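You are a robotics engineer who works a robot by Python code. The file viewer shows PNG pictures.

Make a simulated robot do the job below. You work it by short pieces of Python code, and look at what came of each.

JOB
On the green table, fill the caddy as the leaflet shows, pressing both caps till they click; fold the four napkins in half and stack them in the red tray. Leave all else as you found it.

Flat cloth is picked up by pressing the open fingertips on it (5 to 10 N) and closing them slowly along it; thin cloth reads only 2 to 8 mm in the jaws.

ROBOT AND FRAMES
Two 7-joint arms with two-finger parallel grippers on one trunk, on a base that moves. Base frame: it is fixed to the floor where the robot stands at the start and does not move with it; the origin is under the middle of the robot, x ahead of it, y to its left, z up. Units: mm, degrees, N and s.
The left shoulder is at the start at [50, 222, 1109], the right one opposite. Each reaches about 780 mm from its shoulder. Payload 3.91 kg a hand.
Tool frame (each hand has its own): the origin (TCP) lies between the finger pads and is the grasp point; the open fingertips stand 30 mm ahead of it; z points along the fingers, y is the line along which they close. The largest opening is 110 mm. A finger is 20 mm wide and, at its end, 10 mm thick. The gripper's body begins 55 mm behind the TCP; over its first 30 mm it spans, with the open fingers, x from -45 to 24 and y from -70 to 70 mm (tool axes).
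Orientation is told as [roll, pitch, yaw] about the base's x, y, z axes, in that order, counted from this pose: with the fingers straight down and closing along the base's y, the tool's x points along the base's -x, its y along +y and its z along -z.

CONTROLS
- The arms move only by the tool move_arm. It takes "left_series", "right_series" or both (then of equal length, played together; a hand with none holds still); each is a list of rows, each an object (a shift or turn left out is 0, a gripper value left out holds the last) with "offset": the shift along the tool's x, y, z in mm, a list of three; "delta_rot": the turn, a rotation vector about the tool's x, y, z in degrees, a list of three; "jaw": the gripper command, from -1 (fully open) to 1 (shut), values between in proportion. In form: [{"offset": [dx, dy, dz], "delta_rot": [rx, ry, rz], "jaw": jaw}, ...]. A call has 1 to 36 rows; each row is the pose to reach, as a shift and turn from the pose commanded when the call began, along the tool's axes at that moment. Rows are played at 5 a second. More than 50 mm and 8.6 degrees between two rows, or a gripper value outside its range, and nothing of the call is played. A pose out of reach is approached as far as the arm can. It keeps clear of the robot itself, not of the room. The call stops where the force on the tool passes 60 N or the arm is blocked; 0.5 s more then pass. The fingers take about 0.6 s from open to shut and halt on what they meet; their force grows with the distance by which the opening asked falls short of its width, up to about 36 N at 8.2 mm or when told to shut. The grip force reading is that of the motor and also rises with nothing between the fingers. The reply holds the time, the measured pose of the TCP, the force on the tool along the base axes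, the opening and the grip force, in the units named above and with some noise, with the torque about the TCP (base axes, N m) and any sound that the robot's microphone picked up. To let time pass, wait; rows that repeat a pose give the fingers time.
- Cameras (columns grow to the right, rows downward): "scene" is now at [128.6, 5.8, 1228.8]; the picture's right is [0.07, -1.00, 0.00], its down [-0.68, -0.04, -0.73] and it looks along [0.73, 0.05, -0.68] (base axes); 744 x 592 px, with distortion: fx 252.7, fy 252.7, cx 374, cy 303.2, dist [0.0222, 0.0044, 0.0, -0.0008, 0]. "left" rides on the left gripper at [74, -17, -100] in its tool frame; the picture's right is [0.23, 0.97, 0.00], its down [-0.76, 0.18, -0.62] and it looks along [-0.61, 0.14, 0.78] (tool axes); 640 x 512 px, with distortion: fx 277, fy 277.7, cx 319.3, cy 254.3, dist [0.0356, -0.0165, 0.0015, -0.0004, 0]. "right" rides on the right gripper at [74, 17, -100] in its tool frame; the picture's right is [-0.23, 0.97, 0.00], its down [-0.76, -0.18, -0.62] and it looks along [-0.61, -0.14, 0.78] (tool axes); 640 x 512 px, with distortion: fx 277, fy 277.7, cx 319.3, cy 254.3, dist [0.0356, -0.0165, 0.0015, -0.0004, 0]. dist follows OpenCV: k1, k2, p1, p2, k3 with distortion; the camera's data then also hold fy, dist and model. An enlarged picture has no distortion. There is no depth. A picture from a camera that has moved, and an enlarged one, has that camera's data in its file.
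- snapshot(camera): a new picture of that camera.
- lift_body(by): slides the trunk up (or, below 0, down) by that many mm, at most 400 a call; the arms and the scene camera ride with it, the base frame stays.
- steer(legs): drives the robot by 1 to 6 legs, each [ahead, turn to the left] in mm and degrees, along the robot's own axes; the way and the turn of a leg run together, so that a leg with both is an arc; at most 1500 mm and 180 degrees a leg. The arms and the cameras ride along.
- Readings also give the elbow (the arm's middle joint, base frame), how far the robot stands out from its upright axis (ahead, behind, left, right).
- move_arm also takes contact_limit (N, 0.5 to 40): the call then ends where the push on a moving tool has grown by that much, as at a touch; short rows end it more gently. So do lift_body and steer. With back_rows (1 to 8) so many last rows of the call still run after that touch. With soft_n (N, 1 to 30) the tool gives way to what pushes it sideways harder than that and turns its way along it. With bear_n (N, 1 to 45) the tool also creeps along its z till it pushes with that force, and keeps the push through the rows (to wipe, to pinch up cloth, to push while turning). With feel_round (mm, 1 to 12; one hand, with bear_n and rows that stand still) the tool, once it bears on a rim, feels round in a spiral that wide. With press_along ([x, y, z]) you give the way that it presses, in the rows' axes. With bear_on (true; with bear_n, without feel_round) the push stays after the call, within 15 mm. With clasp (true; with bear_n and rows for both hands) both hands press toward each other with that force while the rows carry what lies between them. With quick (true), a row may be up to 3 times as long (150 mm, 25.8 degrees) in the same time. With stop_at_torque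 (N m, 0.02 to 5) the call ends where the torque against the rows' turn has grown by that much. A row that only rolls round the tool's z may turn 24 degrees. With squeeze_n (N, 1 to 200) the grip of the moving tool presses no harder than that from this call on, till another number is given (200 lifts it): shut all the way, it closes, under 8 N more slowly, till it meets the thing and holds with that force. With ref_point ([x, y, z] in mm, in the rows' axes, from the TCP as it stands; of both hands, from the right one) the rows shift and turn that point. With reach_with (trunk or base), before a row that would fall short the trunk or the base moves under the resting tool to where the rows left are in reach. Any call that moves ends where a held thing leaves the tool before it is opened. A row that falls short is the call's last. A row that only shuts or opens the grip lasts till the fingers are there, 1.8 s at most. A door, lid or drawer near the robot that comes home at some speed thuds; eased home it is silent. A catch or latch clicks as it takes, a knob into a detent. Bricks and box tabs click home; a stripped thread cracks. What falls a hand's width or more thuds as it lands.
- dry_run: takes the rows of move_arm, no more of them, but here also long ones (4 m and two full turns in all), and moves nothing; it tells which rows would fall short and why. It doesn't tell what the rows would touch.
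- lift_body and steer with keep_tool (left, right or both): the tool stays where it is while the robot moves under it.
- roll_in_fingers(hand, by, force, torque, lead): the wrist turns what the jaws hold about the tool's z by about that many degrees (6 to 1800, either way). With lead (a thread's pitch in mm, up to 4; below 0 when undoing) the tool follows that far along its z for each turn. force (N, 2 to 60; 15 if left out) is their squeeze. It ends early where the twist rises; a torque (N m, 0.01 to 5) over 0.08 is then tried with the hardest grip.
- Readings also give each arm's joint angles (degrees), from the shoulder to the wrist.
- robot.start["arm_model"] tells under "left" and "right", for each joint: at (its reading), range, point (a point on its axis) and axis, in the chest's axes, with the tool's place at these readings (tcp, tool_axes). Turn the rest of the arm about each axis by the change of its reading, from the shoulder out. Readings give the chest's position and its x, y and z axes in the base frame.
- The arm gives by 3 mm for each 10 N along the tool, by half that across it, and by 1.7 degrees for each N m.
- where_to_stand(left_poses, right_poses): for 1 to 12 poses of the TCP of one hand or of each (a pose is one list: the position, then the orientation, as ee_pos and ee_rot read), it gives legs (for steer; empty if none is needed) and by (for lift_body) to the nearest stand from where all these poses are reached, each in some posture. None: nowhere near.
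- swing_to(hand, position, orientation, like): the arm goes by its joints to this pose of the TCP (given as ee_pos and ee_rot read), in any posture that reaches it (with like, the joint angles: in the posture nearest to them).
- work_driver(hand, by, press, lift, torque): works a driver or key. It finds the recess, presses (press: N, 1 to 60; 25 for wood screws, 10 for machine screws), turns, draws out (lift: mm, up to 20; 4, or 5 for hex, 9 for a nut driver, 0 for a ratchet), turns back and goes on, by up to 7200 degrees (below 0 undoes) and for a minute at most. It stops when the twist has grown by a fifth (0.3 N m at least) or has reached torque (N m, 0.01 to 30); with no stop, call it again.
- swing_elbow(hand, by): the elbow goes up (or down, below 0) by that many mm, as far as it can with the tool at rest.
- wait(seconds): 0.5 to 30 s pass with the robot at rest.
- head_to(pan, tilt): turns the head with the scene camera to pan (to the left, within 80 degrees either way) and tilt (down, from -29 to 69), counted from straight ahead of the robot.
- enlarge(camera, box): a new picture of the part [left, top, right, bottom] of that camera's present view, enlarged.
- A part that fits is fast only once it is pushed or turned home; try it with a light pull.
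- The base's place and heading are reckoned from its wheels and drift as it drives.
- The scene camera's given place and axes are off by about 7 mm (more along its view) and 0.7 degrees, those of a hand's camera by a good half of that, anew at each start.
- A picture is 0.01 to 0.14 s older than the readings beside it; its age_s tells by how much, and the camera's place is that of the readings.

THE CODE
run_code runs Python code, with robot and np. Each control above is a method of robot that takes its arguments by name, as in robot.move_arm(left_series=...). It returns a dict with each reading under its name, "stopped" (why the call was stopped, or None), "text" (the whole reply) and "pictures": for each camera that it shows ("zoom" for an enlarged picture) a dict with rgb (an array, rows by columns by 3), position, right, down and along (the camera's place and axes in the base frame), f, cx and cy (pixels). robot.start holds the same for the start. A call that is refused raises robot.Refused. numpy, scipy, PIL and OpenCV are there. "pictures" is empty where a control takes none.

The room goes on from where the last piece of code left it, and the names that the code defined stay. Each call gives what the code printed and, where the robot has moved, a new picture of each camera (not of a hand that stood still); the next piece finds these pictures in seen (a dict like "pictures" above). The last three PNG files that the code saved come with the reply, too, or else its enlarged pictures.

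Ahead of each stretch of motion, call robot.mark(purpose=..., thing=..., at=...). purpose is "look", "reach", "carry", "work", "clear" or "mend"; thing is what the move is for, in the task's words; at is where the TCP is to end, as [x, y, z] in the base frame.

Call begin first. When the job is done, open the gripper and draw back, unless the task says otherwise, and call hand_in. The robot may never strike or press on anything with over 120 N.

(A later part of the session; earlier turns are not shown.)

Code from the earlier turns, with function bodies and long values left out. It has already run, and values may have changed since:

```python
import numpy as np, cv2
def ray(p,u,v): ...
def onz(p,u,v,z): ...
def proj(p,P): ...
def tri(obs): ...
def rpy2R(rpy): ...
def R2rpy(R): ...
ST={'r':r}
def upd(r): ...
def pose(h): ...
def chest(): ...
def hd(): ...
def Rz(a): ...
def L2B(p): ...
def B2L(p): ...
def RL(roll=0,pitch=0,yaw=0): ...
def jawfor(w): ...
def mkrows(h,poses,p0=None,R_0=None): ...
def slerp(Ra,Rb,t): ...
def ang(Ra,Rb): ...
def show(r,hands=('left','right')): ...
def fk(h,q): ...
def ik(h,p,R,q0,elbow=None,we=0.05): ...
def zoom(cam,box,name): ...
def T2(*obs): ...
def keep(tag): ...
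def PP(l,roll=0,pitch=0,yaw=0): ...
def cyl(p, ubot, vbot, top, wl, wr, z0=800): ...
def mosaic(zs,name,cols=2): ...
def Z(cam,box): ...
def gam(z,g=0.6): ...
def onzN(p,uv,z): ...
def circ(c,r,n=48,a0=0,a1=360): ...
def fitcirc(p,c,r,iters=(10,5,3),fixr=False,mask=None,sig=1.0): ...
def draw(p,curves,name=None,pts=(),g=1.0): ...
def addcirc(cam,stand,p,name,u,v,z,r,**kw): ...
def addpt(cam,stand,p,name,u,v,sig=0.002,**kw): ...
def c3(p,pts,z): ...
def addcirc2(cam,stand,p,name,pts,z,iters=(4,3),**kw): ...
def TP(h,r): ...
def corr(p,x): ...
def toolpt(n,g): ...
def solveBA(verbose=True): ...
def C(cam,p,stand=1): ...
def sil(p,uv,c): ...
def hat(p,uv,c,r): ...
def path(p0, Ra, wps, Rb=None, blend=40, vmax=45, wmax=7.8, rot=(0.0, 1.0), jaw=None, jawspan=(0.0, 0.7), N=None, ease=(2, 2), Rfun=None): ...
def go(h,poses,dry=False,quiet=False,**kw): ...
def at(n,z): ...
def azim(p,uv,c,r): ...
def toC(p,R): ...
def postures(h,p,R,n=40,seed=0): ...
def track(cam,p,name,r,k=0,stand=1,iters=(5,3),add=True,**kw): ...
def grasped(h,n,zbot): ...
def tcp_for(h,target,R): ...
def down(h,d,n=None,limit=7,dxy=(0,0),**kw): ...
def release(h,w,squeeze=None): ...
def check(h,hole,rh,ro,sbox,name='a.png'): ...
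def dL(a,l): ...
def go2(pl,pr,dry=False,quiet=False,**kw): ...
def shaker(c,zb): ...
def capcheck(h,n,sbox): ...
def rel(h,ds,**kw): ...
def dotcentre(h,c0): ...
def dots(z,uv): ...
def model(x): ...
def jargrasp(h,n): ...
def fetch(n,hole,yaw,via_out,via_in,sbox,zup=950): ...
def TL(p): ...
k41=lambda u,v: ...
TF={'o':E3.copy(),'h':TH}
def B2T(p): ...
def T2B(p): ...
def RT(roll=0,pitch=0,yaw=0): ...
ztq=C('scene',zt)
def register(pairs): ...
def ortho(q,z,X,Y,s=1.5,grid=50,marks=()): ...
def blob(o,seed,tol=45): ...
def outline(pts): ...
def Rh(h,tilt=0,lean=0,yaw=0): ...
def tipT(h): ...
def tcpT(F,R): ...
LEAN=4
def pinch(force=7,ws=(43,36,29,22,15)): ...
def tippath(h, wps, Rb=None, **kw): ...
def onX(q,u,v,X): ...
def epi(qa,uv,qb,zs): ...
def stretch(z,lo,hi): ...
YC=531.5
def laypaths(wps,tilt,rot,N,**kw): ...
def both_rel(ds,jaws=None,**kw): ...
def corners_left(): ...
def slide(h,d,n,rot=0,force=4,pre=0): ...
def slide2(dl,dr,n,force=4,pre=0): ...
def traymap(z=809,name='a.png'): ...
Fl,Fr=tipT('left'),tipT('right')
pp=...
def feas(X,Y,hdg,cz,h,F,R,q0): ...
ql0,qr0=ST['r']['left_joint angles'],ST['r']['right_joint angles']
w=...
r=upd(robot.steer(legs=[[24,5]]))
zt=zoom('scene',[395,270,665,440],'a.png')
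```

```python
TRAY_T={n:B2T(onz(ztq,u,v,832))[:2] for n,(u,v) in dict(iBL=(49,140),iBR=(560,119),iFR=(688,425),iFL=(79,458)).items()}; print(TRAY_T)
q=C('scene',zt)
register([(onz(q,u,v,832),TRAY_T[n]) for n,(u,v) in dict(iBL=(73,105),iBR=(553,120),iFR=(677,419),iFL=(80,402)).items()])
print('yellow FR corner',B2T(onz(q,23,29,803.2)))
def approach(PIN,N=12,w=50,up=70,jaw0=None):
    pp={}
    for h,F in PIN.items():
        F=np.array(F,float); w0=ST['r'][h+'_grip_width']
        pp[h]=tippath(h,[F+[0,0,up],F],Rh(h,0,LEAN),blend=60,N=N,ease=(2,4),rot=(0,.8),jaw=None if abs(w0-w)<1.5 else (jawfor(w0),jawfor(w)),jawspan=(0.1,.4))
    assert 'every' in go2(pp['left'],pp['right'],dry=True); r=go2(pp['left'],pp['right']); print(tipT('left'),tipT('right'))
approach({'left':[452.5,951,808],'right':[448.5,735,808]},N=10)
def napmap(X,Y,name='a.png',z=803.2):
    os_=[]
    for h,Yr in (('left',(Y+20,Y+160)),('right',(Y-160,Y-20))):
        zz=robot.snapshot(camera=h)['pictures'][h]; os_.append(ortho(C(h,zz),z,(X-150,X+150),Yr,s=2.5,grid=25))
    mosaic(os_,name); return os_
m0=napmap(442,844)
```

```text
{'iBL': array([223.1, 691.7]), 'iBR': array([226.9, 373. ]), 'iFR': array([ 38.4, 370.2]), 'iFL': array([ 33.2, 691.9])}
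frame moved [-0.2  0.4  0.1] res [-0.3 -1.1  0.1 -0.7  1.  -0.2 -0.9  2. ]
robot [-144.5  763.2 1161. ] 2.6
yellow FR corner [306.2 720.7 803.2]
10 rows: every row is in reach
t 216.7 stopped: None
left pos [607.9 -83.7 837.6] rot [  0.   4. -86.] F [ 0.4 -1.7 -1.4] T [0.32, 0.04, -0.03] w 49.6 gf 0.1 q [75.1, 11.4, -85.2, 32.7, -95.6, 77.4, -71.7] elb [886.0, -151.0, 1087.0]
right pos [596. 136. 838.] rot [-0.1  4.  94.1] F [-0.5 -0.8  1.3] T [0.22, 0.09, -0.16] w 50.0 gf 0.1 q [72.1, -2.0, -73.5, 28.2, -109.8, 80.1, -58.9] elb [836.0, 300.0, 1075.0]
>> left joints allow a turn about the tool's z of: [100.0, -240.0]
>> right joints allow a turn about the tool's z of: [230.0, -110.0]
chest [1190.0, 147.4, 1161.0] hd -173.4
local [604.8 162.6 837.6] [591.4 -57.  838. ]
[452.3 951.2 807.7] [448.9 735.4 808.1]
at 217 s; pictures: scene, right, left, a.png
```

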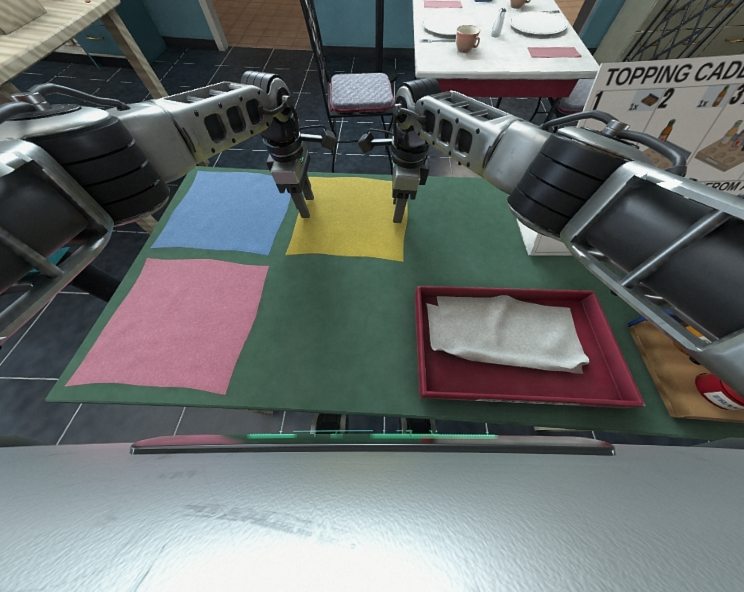

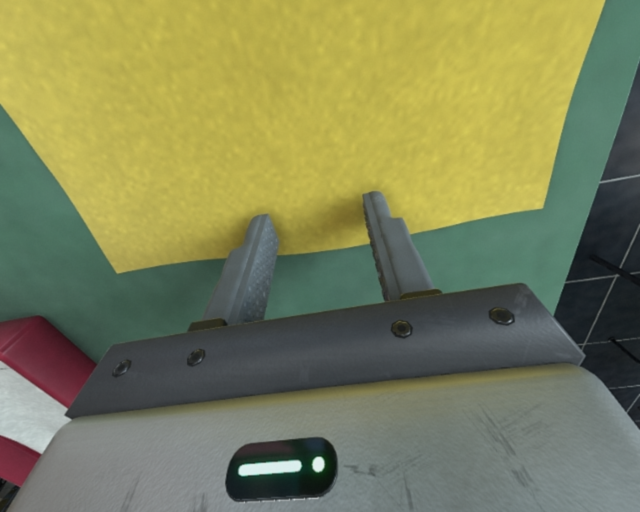

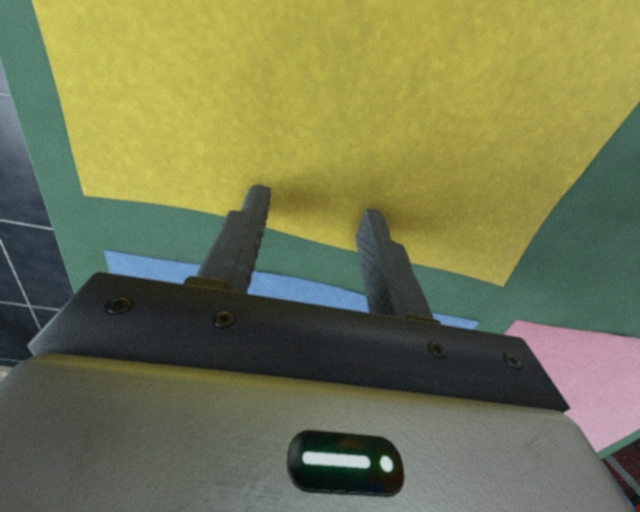

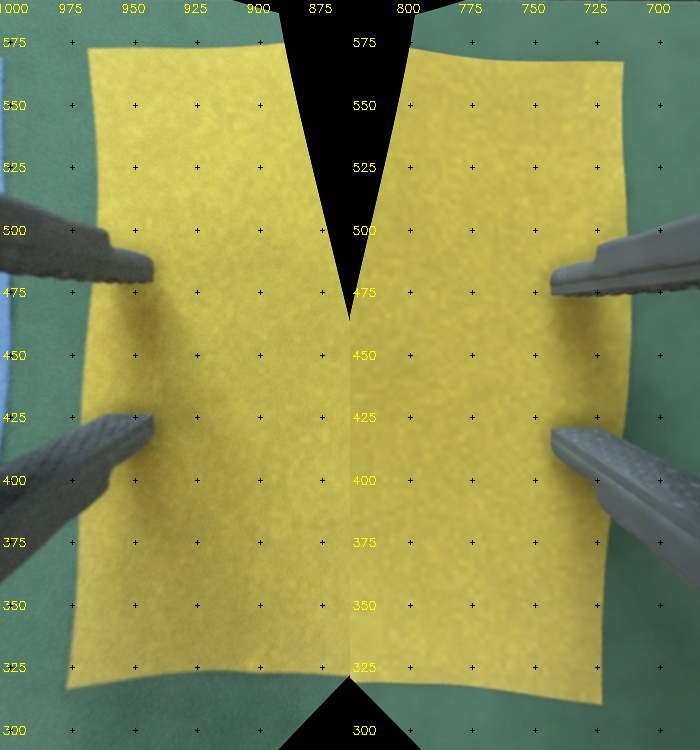

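```python
robot.mark(purpose='work',thing='yellow napkin, pinch its midline',at=T2B([451,735,832]).tolist())
def pinch2(dl,dr,force=7,ws=(41,32,23,15,8)):
    pp={}
    for h,d in (('left',dl),('right',dr)):
        p,R=pose(h); pp[h]=[(p+Rz(TF['h'])@np.array([d[0],d[1],-2.]),R)]
    go2(pp['left'],pp['right'],quiet=True)
    rows=[{}]*5+[{'jaw':jawfor(w)} for w in ws]+[{'jaw':1}]
    r=upd(robot.move_arm(left_series=rows,right_series=rows,bear_n=force,squeeze_n=200)); show(r); print(tipT('left'),tipT('right')); return r
r=pinch2((5.5,-2),(2.3,0))
m1=napmap(442,844)
zoom('scene',[265,130,440,280],'b.png')
```

```text
t 225.7 stopped: None
left pos [602.  -80.9 831.4] rot [ -0.3   3.8 -86.1] F [ 2.1 -1.1  7.6] T [-0.03, -0.04, -0.02] w 2.1 gf 16.8 q [74.9, 7.1, -85.1, 24.6, -95.4, 76.5, -75.6] elb [882.0, -129.0, 1085.0]
right pos [594.7 135.3 832.5] rot [ 0.5  4.  94.3] F [-0.5 -1.   5.7] T [0.16, 0.06, -0.28] w 1.9 gf 27.8 q [71.9, -3.1, -73.8, 25.7, -109.9, 78.6, -60.2] elb [837.0, 295.0, 1074.0]
>> left joints allow a turn about the tool's z of: [90.0, -250.0]
>> right joints allow a turn about the tool's z of: [230.0, -110.0]
chest [1191.1, 147.6, 1161.0] hd -173.4
[458.2 948.1 801.5] [450.5 736.  802.6]
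at 226 s; pictures: scene, right, left, a.png, b.png
```

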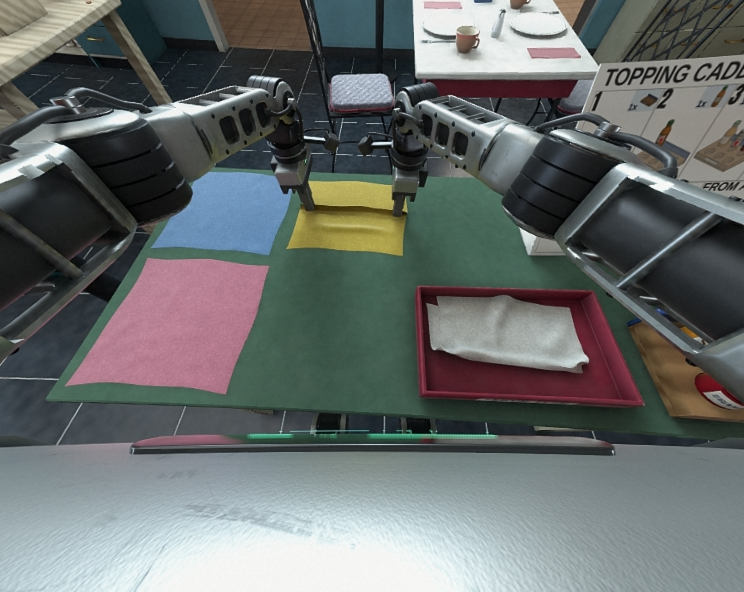

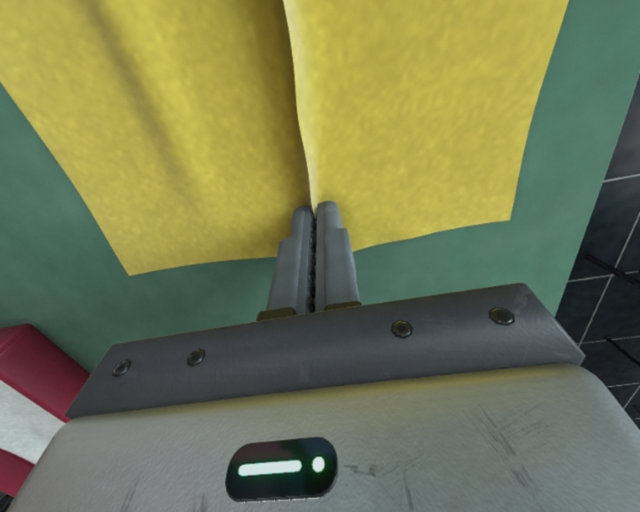

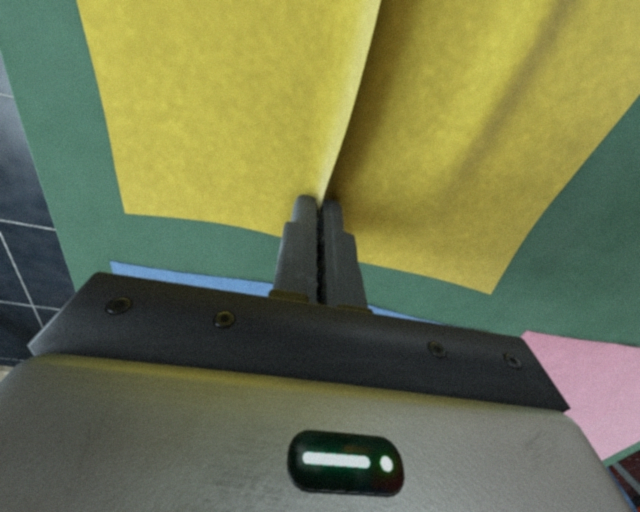

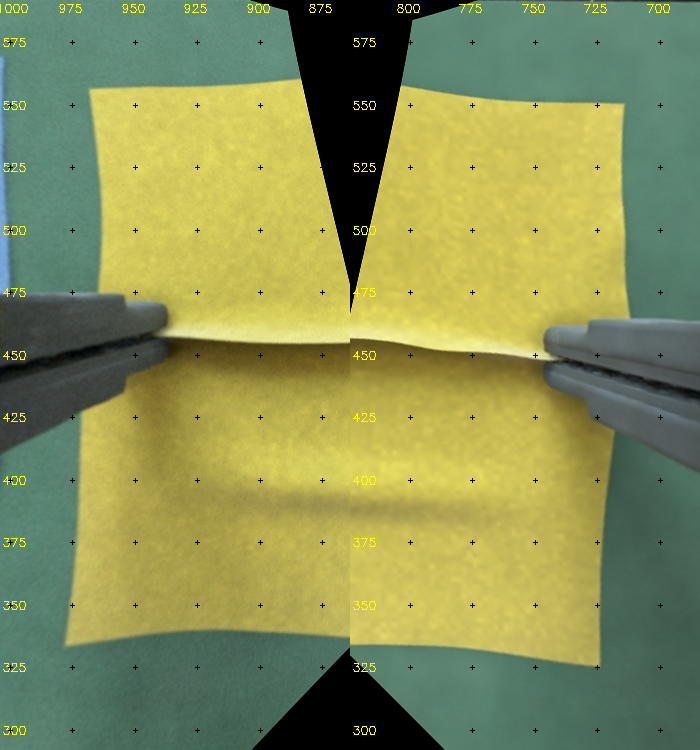

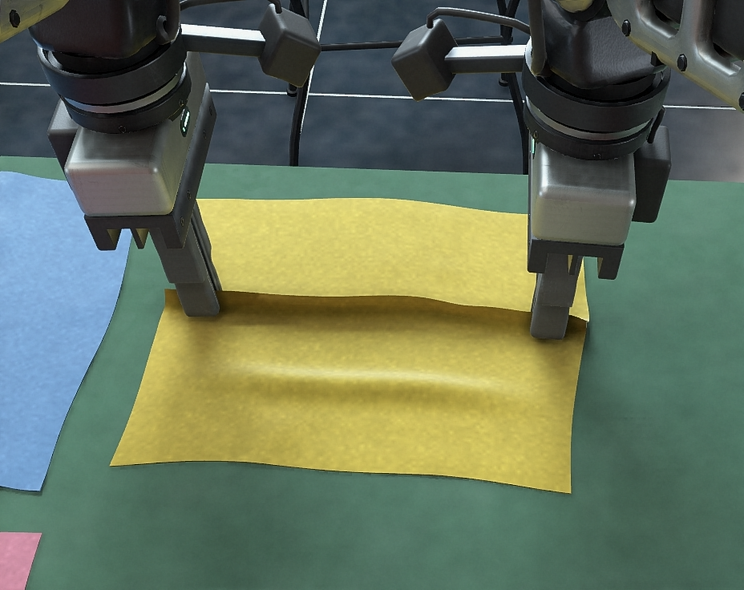

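```python
def carry_rows(wps,tilt,N,rot,blend,ease=(3,3),yawfix=0):
    tl,tr=tipT('left'),tipT('right'); half=np.linalg.norm((tl-tr)[:2])/2; pp={}
    for h,s,F in (('left',1,tl),('right',-1,tr)):
        W=[[F[0],F[1],w] if np.isscalar(w) else [w[0],w[1]+s*half,w[2]] for w in wps]
        pp[h]=tippath(h,W,Rh(h,tilt=tilt,lean=LEAN),rot=rot,N=N,blend=blend,ease=ease)
    return pp
YN=536
for t in (-20,-15,-10):
    pp=carry_rows([980,[276,YN+15,980],[263,YN,956],[88,YN,822]],t,32,(.78,1.),(60,60,12)); print(t,end=' '); go2(pp['left'],pp['right'],dry=True)
print([B2T(p[0]+p[1]@[0,0,30]).round().tolist() for p in pp['right']])
```

```text
-20 32 rows: right hand would fall short: row 30, 31, 32 (row 30: joint 4 at its end (1 is at the shoulder); short by 21.0 mm and 2.0 degrees; the last pose is in reach with the trunk moved by 50.0 mm; with reach_with the robot looks for a place from which the rows are in reach)
-15 32 rows: right hand would fall short: row 31, 32 (row 31: joint 4 at its end (1 is at the shoulder); short by 13.0 mm and 1.0 degrees; the last pose is in reach with the trunk moved by 50.0 mm; with reach_with the robot looks for a place from which the rows are in reach)
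-10 32 rows: every row is in reach
[[451.0, 736.0, 809.0], [451.0, 736.0, 822.0], [451.0, 736.0, 841.0], [451.0, 736.0, 866.0], [451.0, 736.0, 892.0], [451.0, 736.0, 918.0], [449.0, 734.0, 943.0], [443.0, 723.0, 965.0], [431.0, 704.0, 977.0], [418.0, 682.0, 980.0], [405.0, 660.0, 980.0], [392.0, 638.0, 980.0], [379.0, 617.0, 980.0], [366.0, 595.0, 980.0], [353.0, 573.0, 980.0], [339.0, 551.0, 980.0], [326.0, 529.0, 980.0], [313.0, 507.0, 980.0], [300.0, 485.0, 980.0], [287.0, 463.0, 978.0], [273.0, 442.0, 973.0], [260.0, 431.0, 955.0], [240.0, 430.0, 939.0], [220.0, 430.0, 923.0], [200.0, 430.0, 907.0], [179.0, 430.0, 892.0], [159.0, 430.0, 876.0], [139.0, 430.0, 861.0], [118.0, 430.0, 845.0], [103.0, 430.0, 834.0], [93.0, 430.0, 826.0], [88.0, 430.0, 822.0]]
at 226 s; pictures: scene
```

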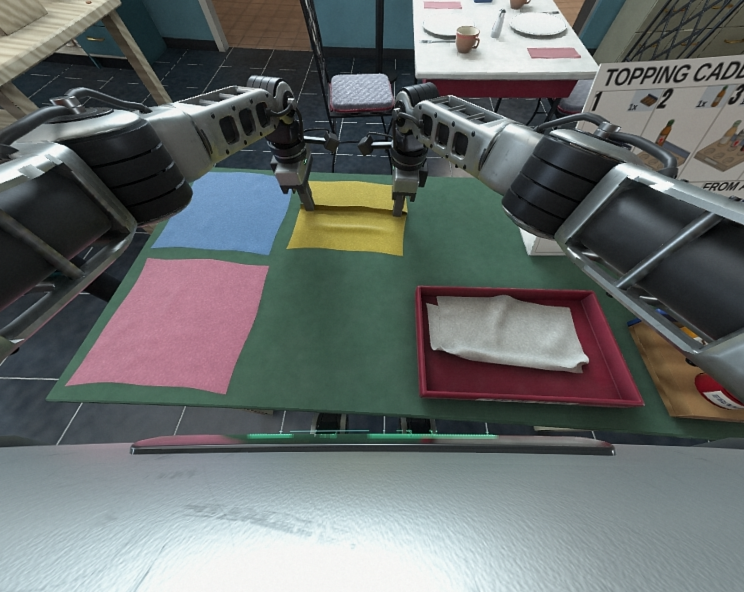

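```python
robot.mark(purpose='work',thing='yellow napkin, fold by lifting its midline',at=T2B([440,715,1010]).tolist())
pp=carry_rows([975,[445,822,982]],0,9,(0.,1.),(40,),ease=(3,2))
r=go2(pp['left'],pp['right'])
robot.mark(purpose='carry',thing='yellow napkin',at=T2B([75,430,848]).tolist())
r=upd(robot.steer(legs=[[-50,-3]]));show(r,()); print('robot',B2T(chest()[0]),round((hd()-TF['h']+180)%360-180,1)); print(tipT('left'),tipT('right'))
for t in (-32,-26,-20):
    pp=carry_rows([[276,YN+15,980],[263,YN,956],[88,YN,822]],t,22,(.62,1.),(60,12)); print(t,end=' '); go2(pp['left'],pp['right'],dry=True)
zt=zoom('scene',[385,240,655,440],'a.png'); zoom('scene',[240,120,500,300],'b.png')
```

```text
t 227.9 stopped: None
left pos [ 612.7  -61.6 1007.8] rot [  0.2   4.4 -86. ] F [-1.  -0.1 -2.1] T [0.17, -0.12, -0.01] w 2.1 gf 16.7 q [90.6, 15.8, -81.9, 46.5, -91.3, 94.5, -61.8] elb [883.0, -174.0, 1167.0]
right pos [ 596.7  155.8 1008.7] rot [-0.5  4.  93.7] F [ 0.  -1.1  1.8] T [0.29, -0.02, -0.36] w 1.9 gf 28.0 q [86.3, 6.9, -69.9, 44.8, -103.3, 99.0, -50.9] elb [817.0, 345.0, 1149.0]
>> left joints allow a turn about the tool's z of: [110.0, -230.0]
>> right joints allow a turn about the tool's z of: [230.0, -120.0]
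chest [1189.8, 147.4, 1161.0] hd -173.4
local [ 597.3  141.2 1007.8] [ 588.2  -76.6 1008.7]
t 229.6 stopped: None
chest [1239.0, 151.3, 1161.0] hd -176.4
robot [-193.6  762.8 1161. ] -0.4
[404.3 897.2 977. ] [394. 684. 979.]
-32 22 rows: every row is in reach
-26 22 rows: every row is in reach
-20 22 rows: every row is in reach
at 232 s; pictures: scene, right, left, a.png, b.png
```

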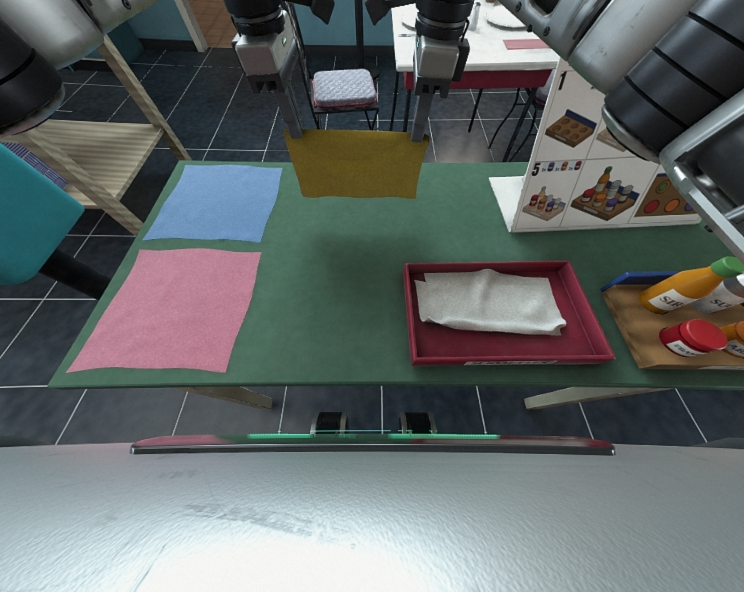

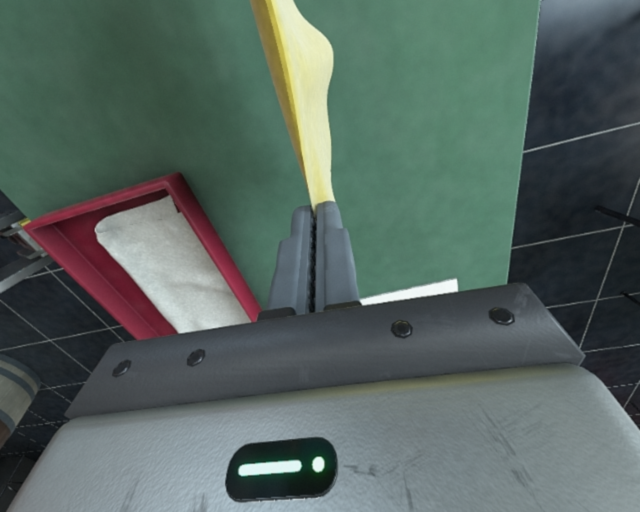

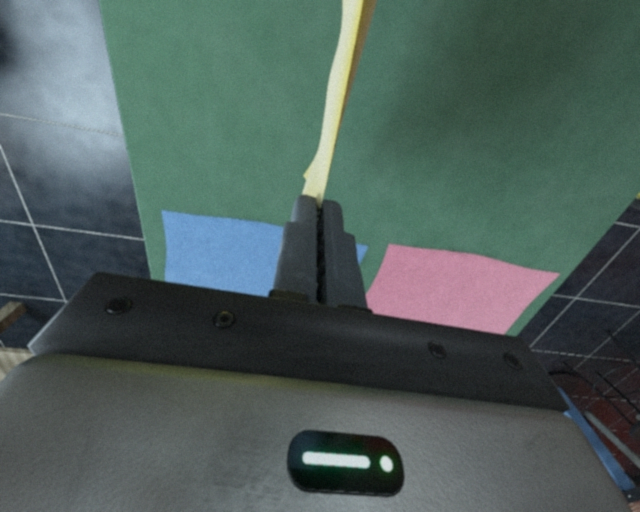

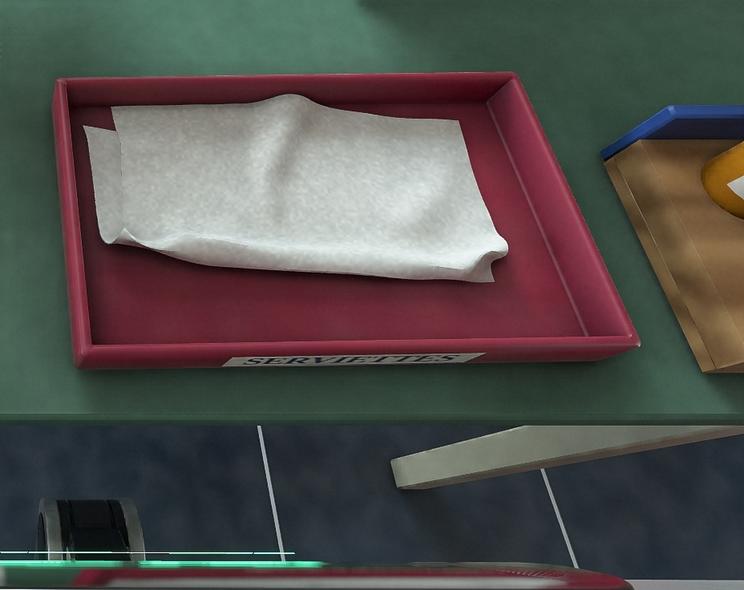

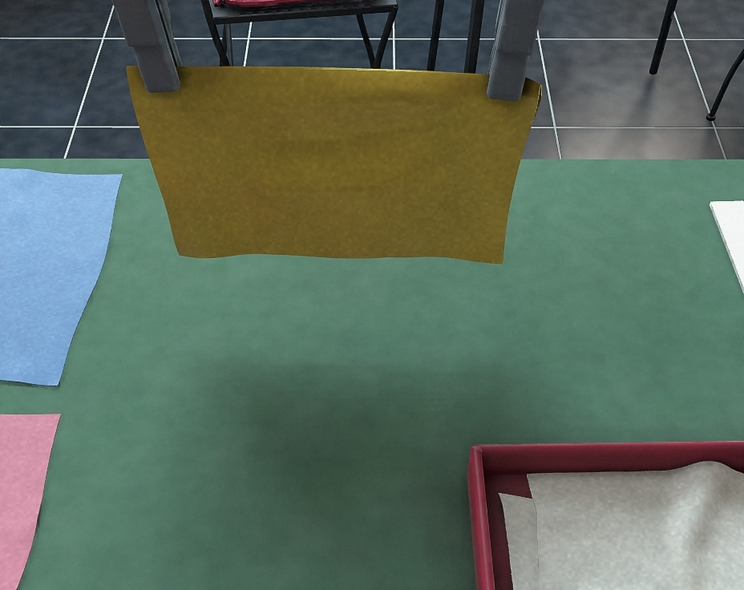

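```python
print(TF, tipT('left'), tipT('right'), YN, YC)
s=robot.snapshot(camera='scene')
from PIL import Image
Image.fromarray(s['pictures']['scene']['rgb']).save('s.png')
```

```text
{'o': array([992.8, 898.8,   0. ]), 'h': np.float64(-176.00828542357945)} [404.3 897.2 977. ] [394. 684. 979.] 536 531.5
at 232 s; pictures: s.png
```

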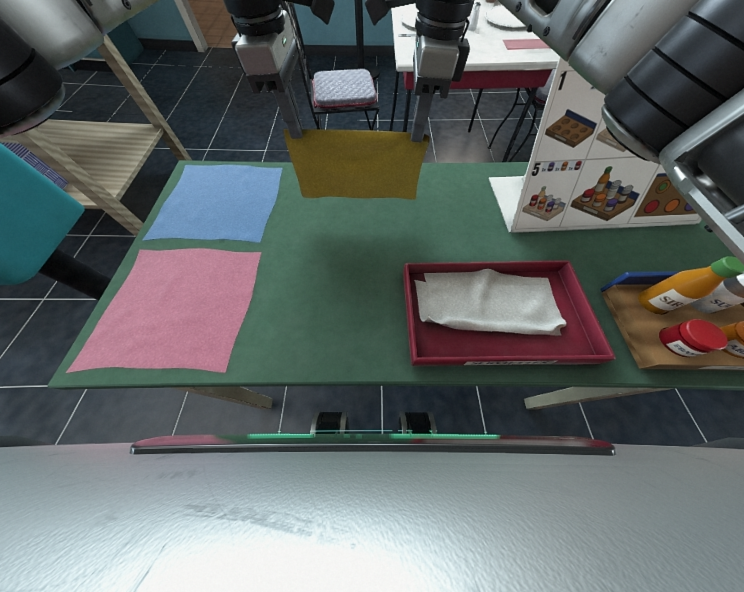

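```python
zt=Z('scene',[385,240,655,440])
q=C('scene',zt)
for n in ('iBL','iBR','iFR','iFL'):
    P=T2B([*TRAY_T[n][:2],832]); print(n,TRAY_T[n],proj(q,P))
Image.fromarray(zt['rgb']).save('a.png'); print(zt['rgb'].shape)
```

```text
iBL [223.1 691.7] [[64.7 83.2]]
iBR [226.9 373. ] [[511.6  77.8]]
iFR [ 38.4 370.2] [[630.  337.1]]
iFL [ 33.2 691.9] [[ 86.2 347.9]]
(590, 744, 3)
at 232 s; pictures: a.png
```

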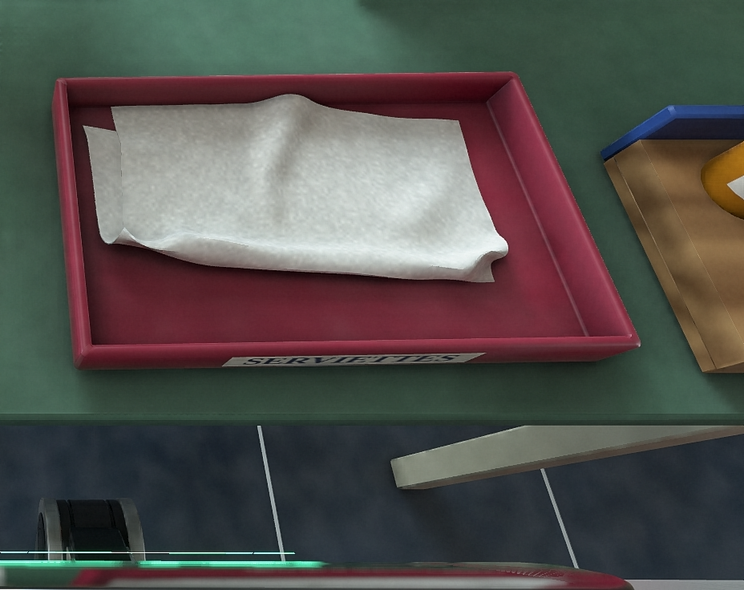

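```python
pp=carry_rows([[276,YN+15,980],[262,YN,956],[85,YN,823]],-28,22,(.62,1.),(60,12))
t=go2(pp['left'],pp['right'],dry=True)
if 'every' in t:
    robot.mark(purpose='carry',thing='yellow napkin',at=[float(v) for v in pp['right'][-1][0]])
    r=go2(pp['left'],pp['right']); print(tipT('left'),tipT('right'))
    zs_=Z('scene',[385,240,655,440]); zl=Z('left',[120,0,520,320]); zr=Z('right',[120,0,520,320])
    mosaic([zs_,zl,zr],'a.png')
```

```text
22 rows: every row is in reach
t 237.1 stopped: None
left pos [966.8 250.6 849.3] rot [-27.8   3.7 -88.1] F [ 0.4 -0.4 -1.6] T [-0.05, 0.12, -0.04] w 2.1 gf 16.5 q [77.3, -13.8, -112.0, 107.8, -132.7, 90.1, 38.4] elb [922.0, -2.0, 1091.0]
right pos [952.1 467.2 849.6] rot [27.6  3.9 96. ] F [-0.3 -1.2  1.2] T [-0.06, -0.25, -0.23] w 1.9 gf 27.1 q [39.9, 101.7, -88.1, 141.6, -156.4, 37.5, -17.9] elb [1183.0, 666.0, 1193.0]
>> left joints allow a turn about the tool's z of: [220.0, -160.0]
>> right joints allow a turn about the tool's z of: [220.0, -160.0]
chest [1239.0, 151.3, 1161.0] hd -176.4
local [ 265.5 -116.   849.3] [ 266.7 -333.1  849.6]
[ 85.  642.6 822.8] [ 84.5 430.  823.1]
at 237 s; pictures: scene, right, left, a.png
```

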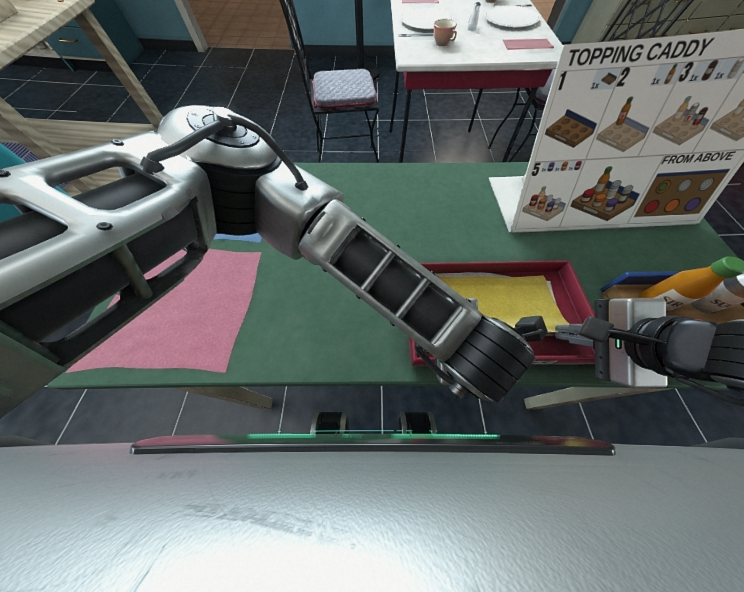

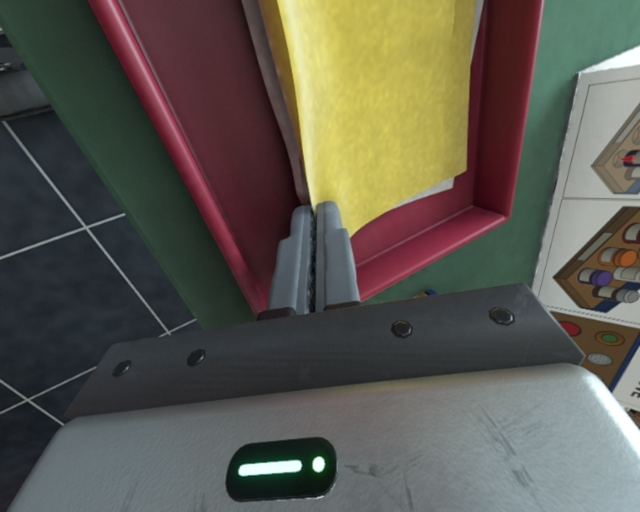

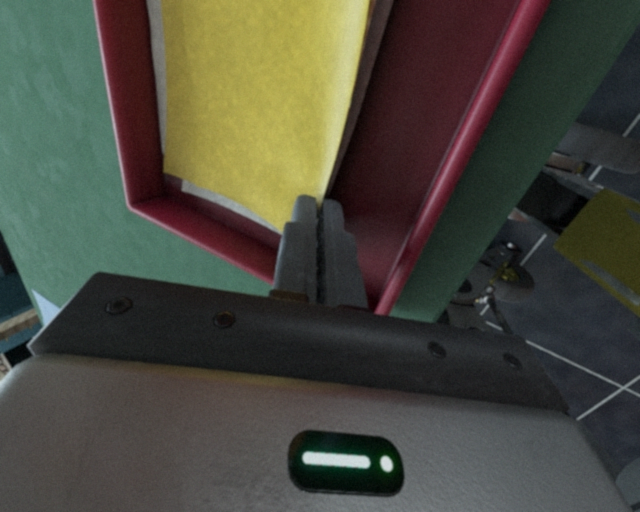

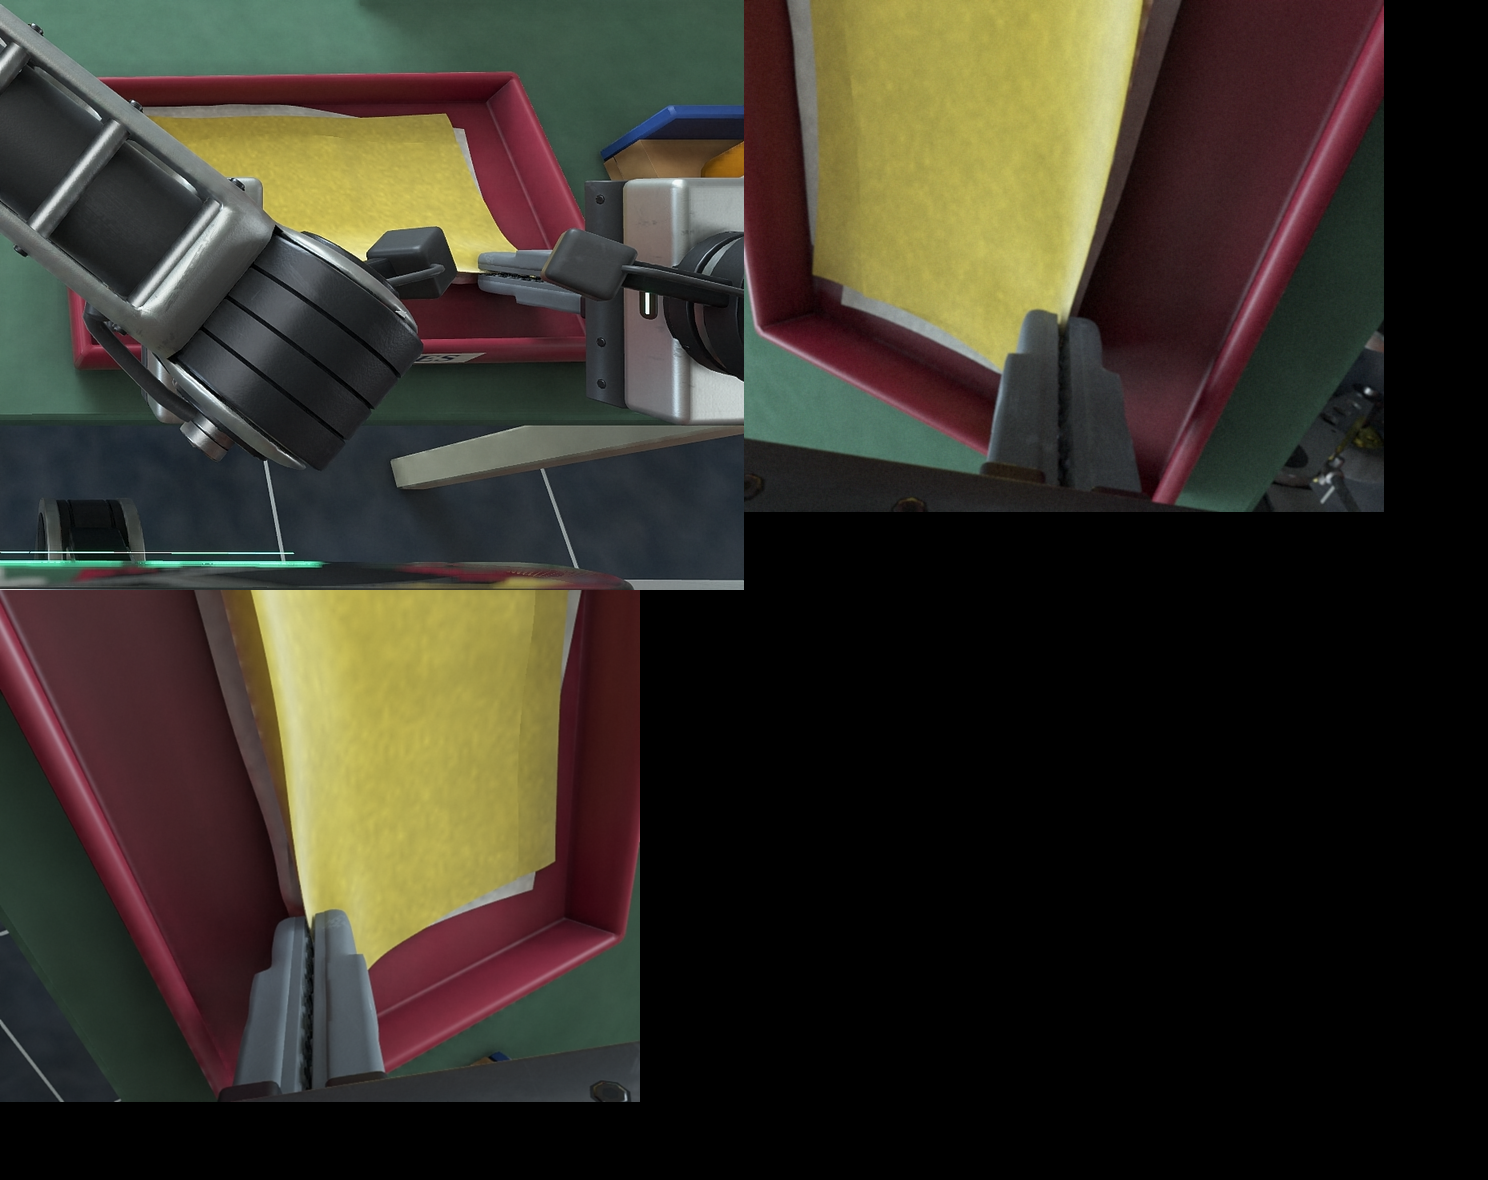

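```python
mosaic([ortho(C('left',zl),811,(20,240),(530,710),s=3.0,grid=25),ortho(C('right',zr),811,(20,240),(360,540),s=3.0,grid=25)],'a.png')
```

```text
at 237 s; pictures: a.png
```

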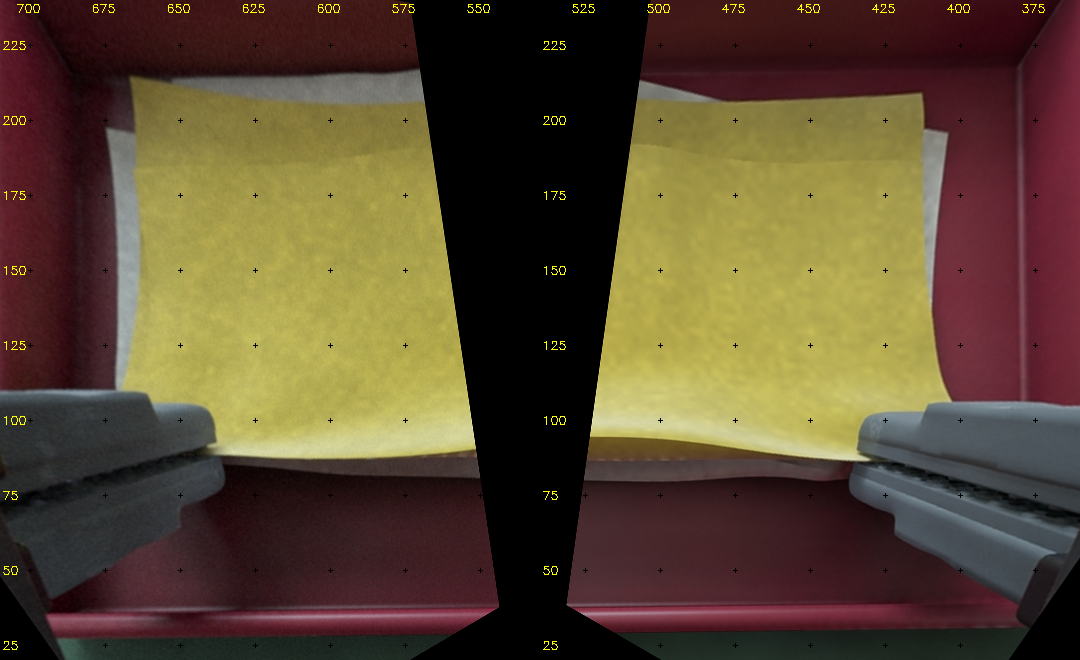

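```python
robot.mark(purpose='work',thing='yellow napkin: even the fold',at=[float(v) for v in pose('right')[0]+Rz(TF['h'])@np.array([16,0,5.])])
r=both_rel([[3,0,3],[7,0,5],[12,0,6],[16,0,5]]); print(tipT('left'),tipT('right'))
zs_=Z('scene',[385,240,655,440]); zl=Z('left',[120,0,520,320]); zr=Z('right',[120,0,520,320])
mosaic([ortho(C('left',zl),811,(20,240),(530,710),s=3.0,grid=25),ortho(C('right',zr),811,(20,240),(360,540),s=3.0,grid=25),zs_],'a.png')
```

```text
t 238.3 stopped: None
left pos [951.  249.5 854.7] rot [-28.2   3.7 -88. ] F [ 0.   0.6 -1.4] T [0.16, 0.0, -0.13] w 2.1 gf 17.3 q [78.6, -12.5, -111.1, 106.9, -132.1, 89.0, 36.3] elb [919.0, -9.0, 1097.0]
right pos [935.9 466.9 854.6] rot [28.1  3.8 96. ] F [ 0.5 -1.4  0.6] T [0.18, 0.07, -0.37] w 1.9 gf 27.8 q [40.5, 100.3, -85.0, 140.2, -151.4, 38.5, -21.1] elb [1177.0, 667.0, 1188.0]
>> left joints allow a turn about the tool's z of: [220.0, -160.0]
>> right joints allow a turn about the tool's z of: [200.0, -170.0]
chest [1239.1, 151.3, 1161.0] hd -176.4
local [ 281.4 -115.9  854.7] [ 283.  -333.8  854.6]
[101.  642.6 828.3] [100.9 429.1 828.2]
at 238 s; pictures: scene, right, left, a.png
```

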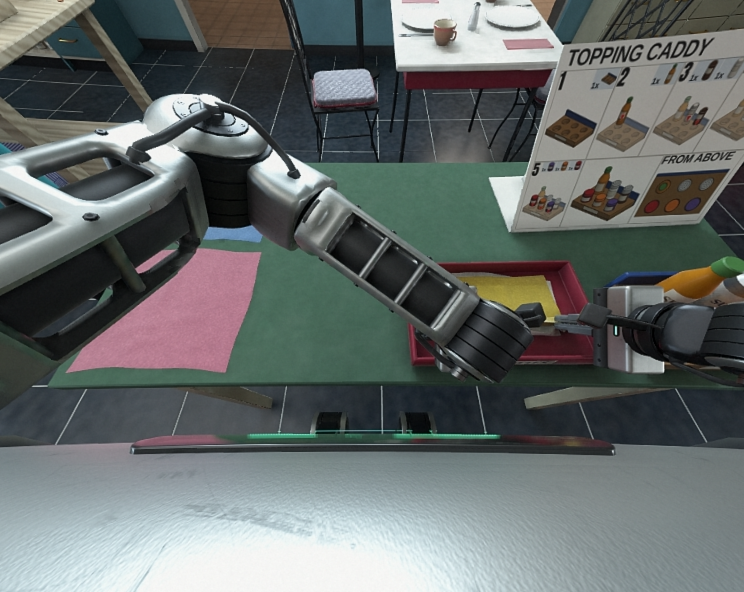

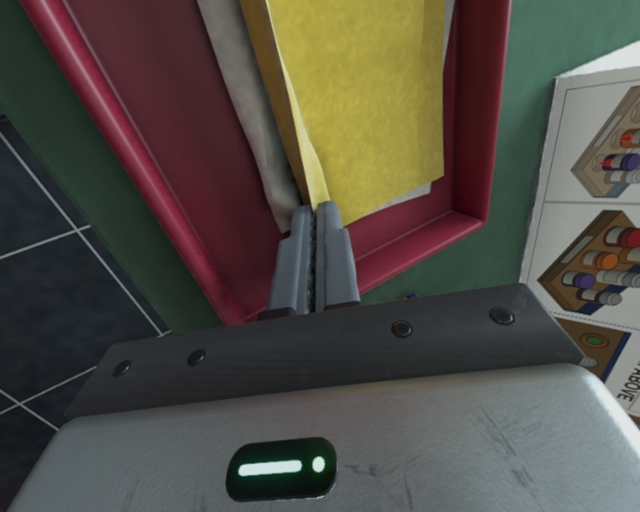

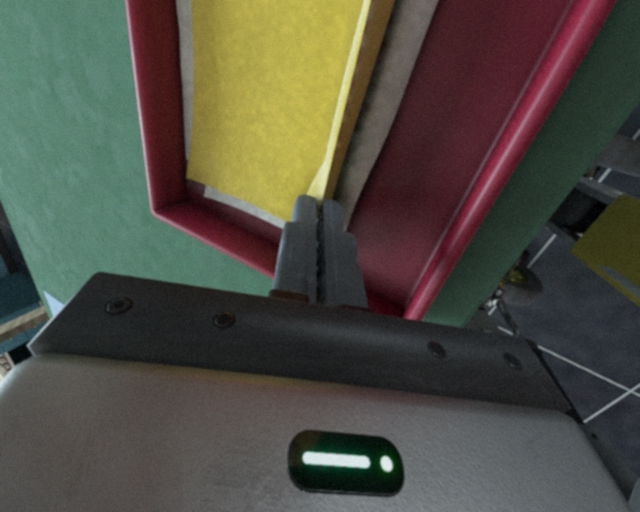

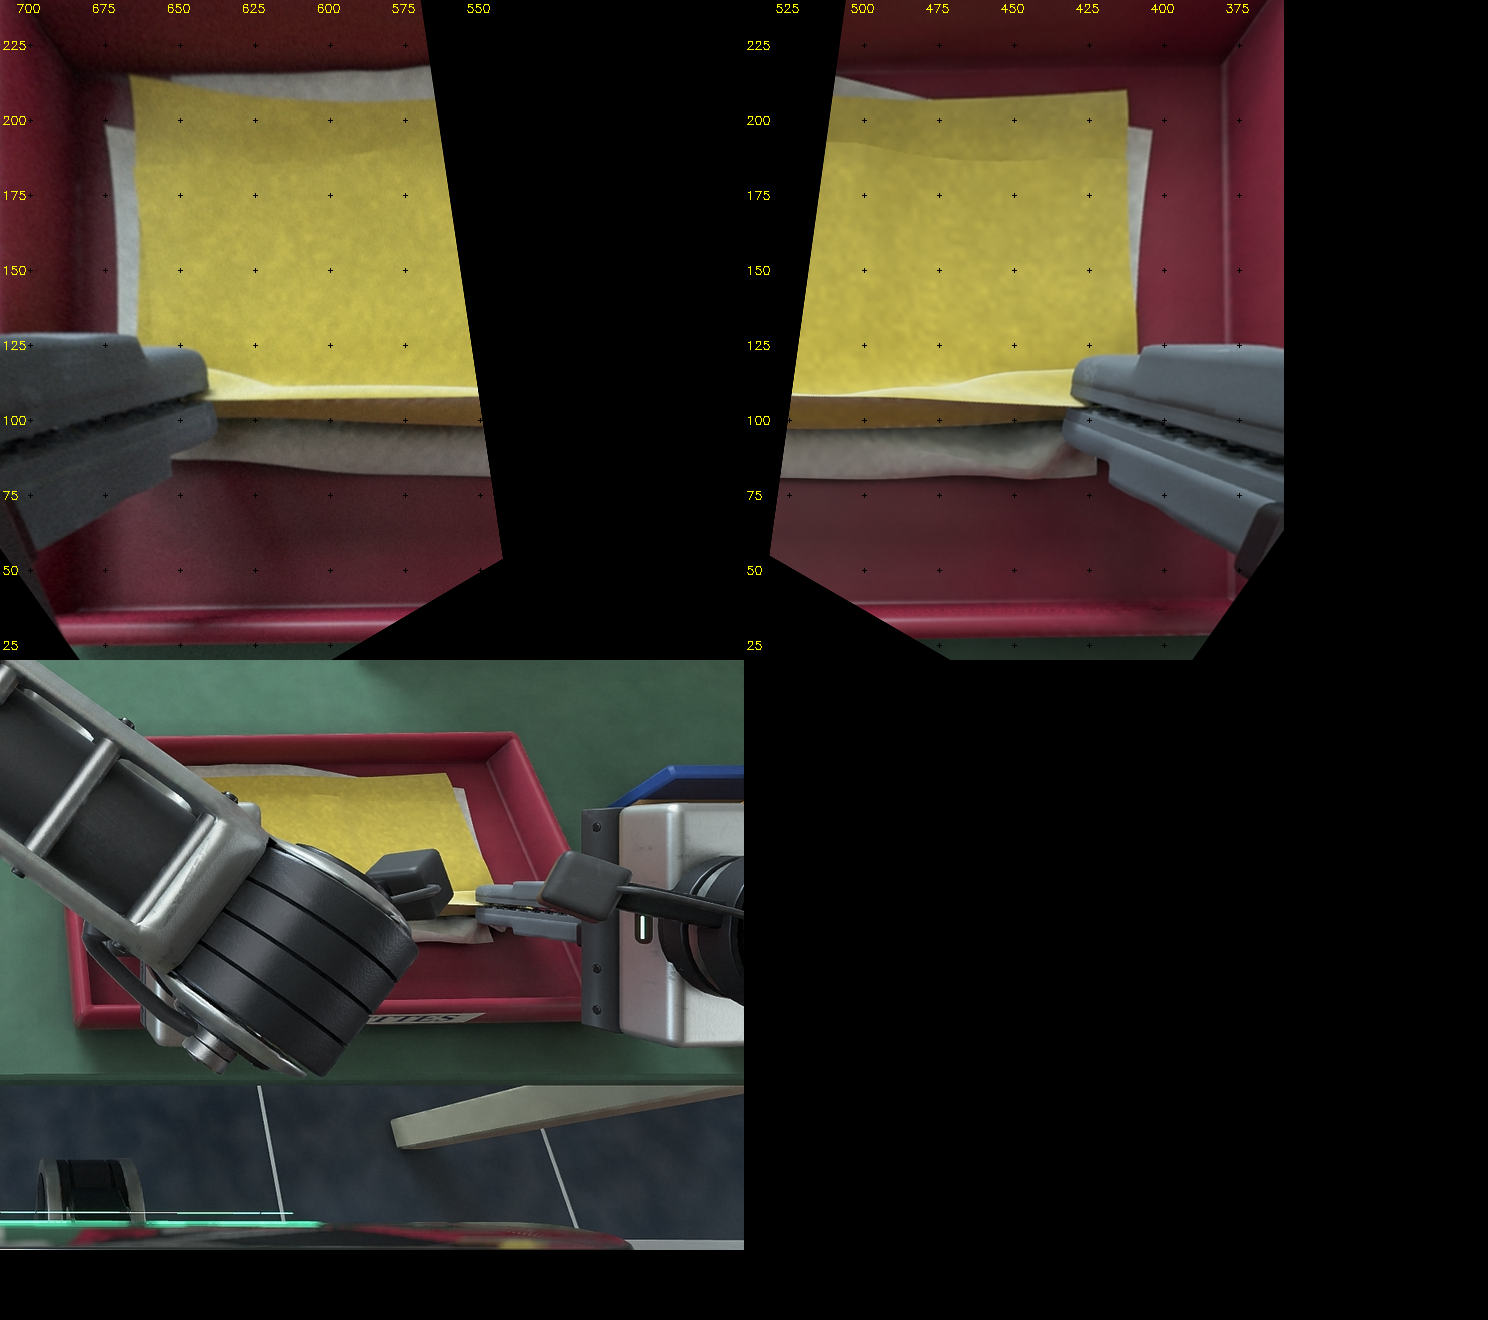

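```python
robot.mark(purpose='carry',thing='yellow napkin',at=[float(v) for v in pose('right')[0]+Rz(TF['h'])@np.array([-20,0,-9.])])
r=both_rel([[-6,0,0],[-13,0,-3],[-18,0,-7],[-20,0,-9]],quiet=True); print(tipT('left'),tipT('right'),r['left_force'] if 'left_force' in r else '')
robot.mark(purpose='clear',thing='yellow napkin',at=[float(v) for v in T2B([70,430,955])])
r=both_rel([[0,0,2],[0,0,3]],[jawfor(17)]*2)
pp={}
for h in ('left','right'):
    F=tipT(h); pp[h]=tippath(h,[F+[-18,0,40],[F[0]-5,F[1],930]],Rh(h,0,LEAN),rot=(.3,1.),N=8,blend=30,ease=(2,2),jaw=(jawfor(17),jawfor(50)),jawspan=(.5,1.))
assert 'every' in go2(pp['left'],pp['right'],dry=True)
r=go2(pp['left'],pp['right']); print(tipT('left'),tipT('right'))
zs_=Z('scene',[385,240,655,440]); zl=robot.snapshot(camera='left')['pictures']['left']; zr=robot.snapshot(camera='right')['pictures']['right']
mosaic([ortho(C('left',zl),811,(20,240),(430,710),s=2.5,grid=25),ortho(C('right',zr),811,(20,240),(360,640),s=2.5,grid=25),zs_],'a.png')
```

```text
[ 81.1 642.5 819.2] [ 80.9 429.7 819.5] 
t 240.3 stopped: None
left pos [970.9 251.  848. ] rot [-28.3   3.7 -88.1] F [-1.   0.7 -2.2] T [-0.11, 0.08, -0.04] w 17.0 gf 0.0 q [77.0, -14.4, -112.5, 108.0, -133.1, 90.8, 39.3] elb [923.0, 1.0, 1090.0]
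right pos [955.9 468.2 848.4] rot [28.   3.6 96. ] F [-0.7 -0.8  1.8] T [0.19, -0.16, -0.26] w 16.8 gf 0.1 q [39.5, 102.1, -89.0, 142.0, -159.2, 37.3, -16.2] elb [1184.0, 666.0, 1194.0]
>> left joints allow a turn about the tool's z of: [220.0, -160.0]
>> right joints allow a turn about the tool's z of: [220.0, -160.0]
chest [1239.0, 151.3, 1161.0] hd -176.4
local [ 261.4 -116.2  848. ] [ 262.9 -333.9  848.4]
8 rows: right hand would fall short: row 2, 3, 4, 5, 6 (row 2: joint 4 at its end (1 is at the shoulder); short by 21.0 mm and 0.0 degrees; another posture of the arm reaches the last pose; with reach_with the robot looks for a place from which the rows are in reach)
Traceback (most recent call last):
  File "code107", line 8, in <module>
    assert 'every' in go2(pp['left'],pp['right'],dry=True)
           ^^^^^^^^^^^^^^^^^^^^^^^^^^^^^^^^^^^^^^^^^^^^^^^
AssertionError
at 240 s; pictures: scene, right, left
```

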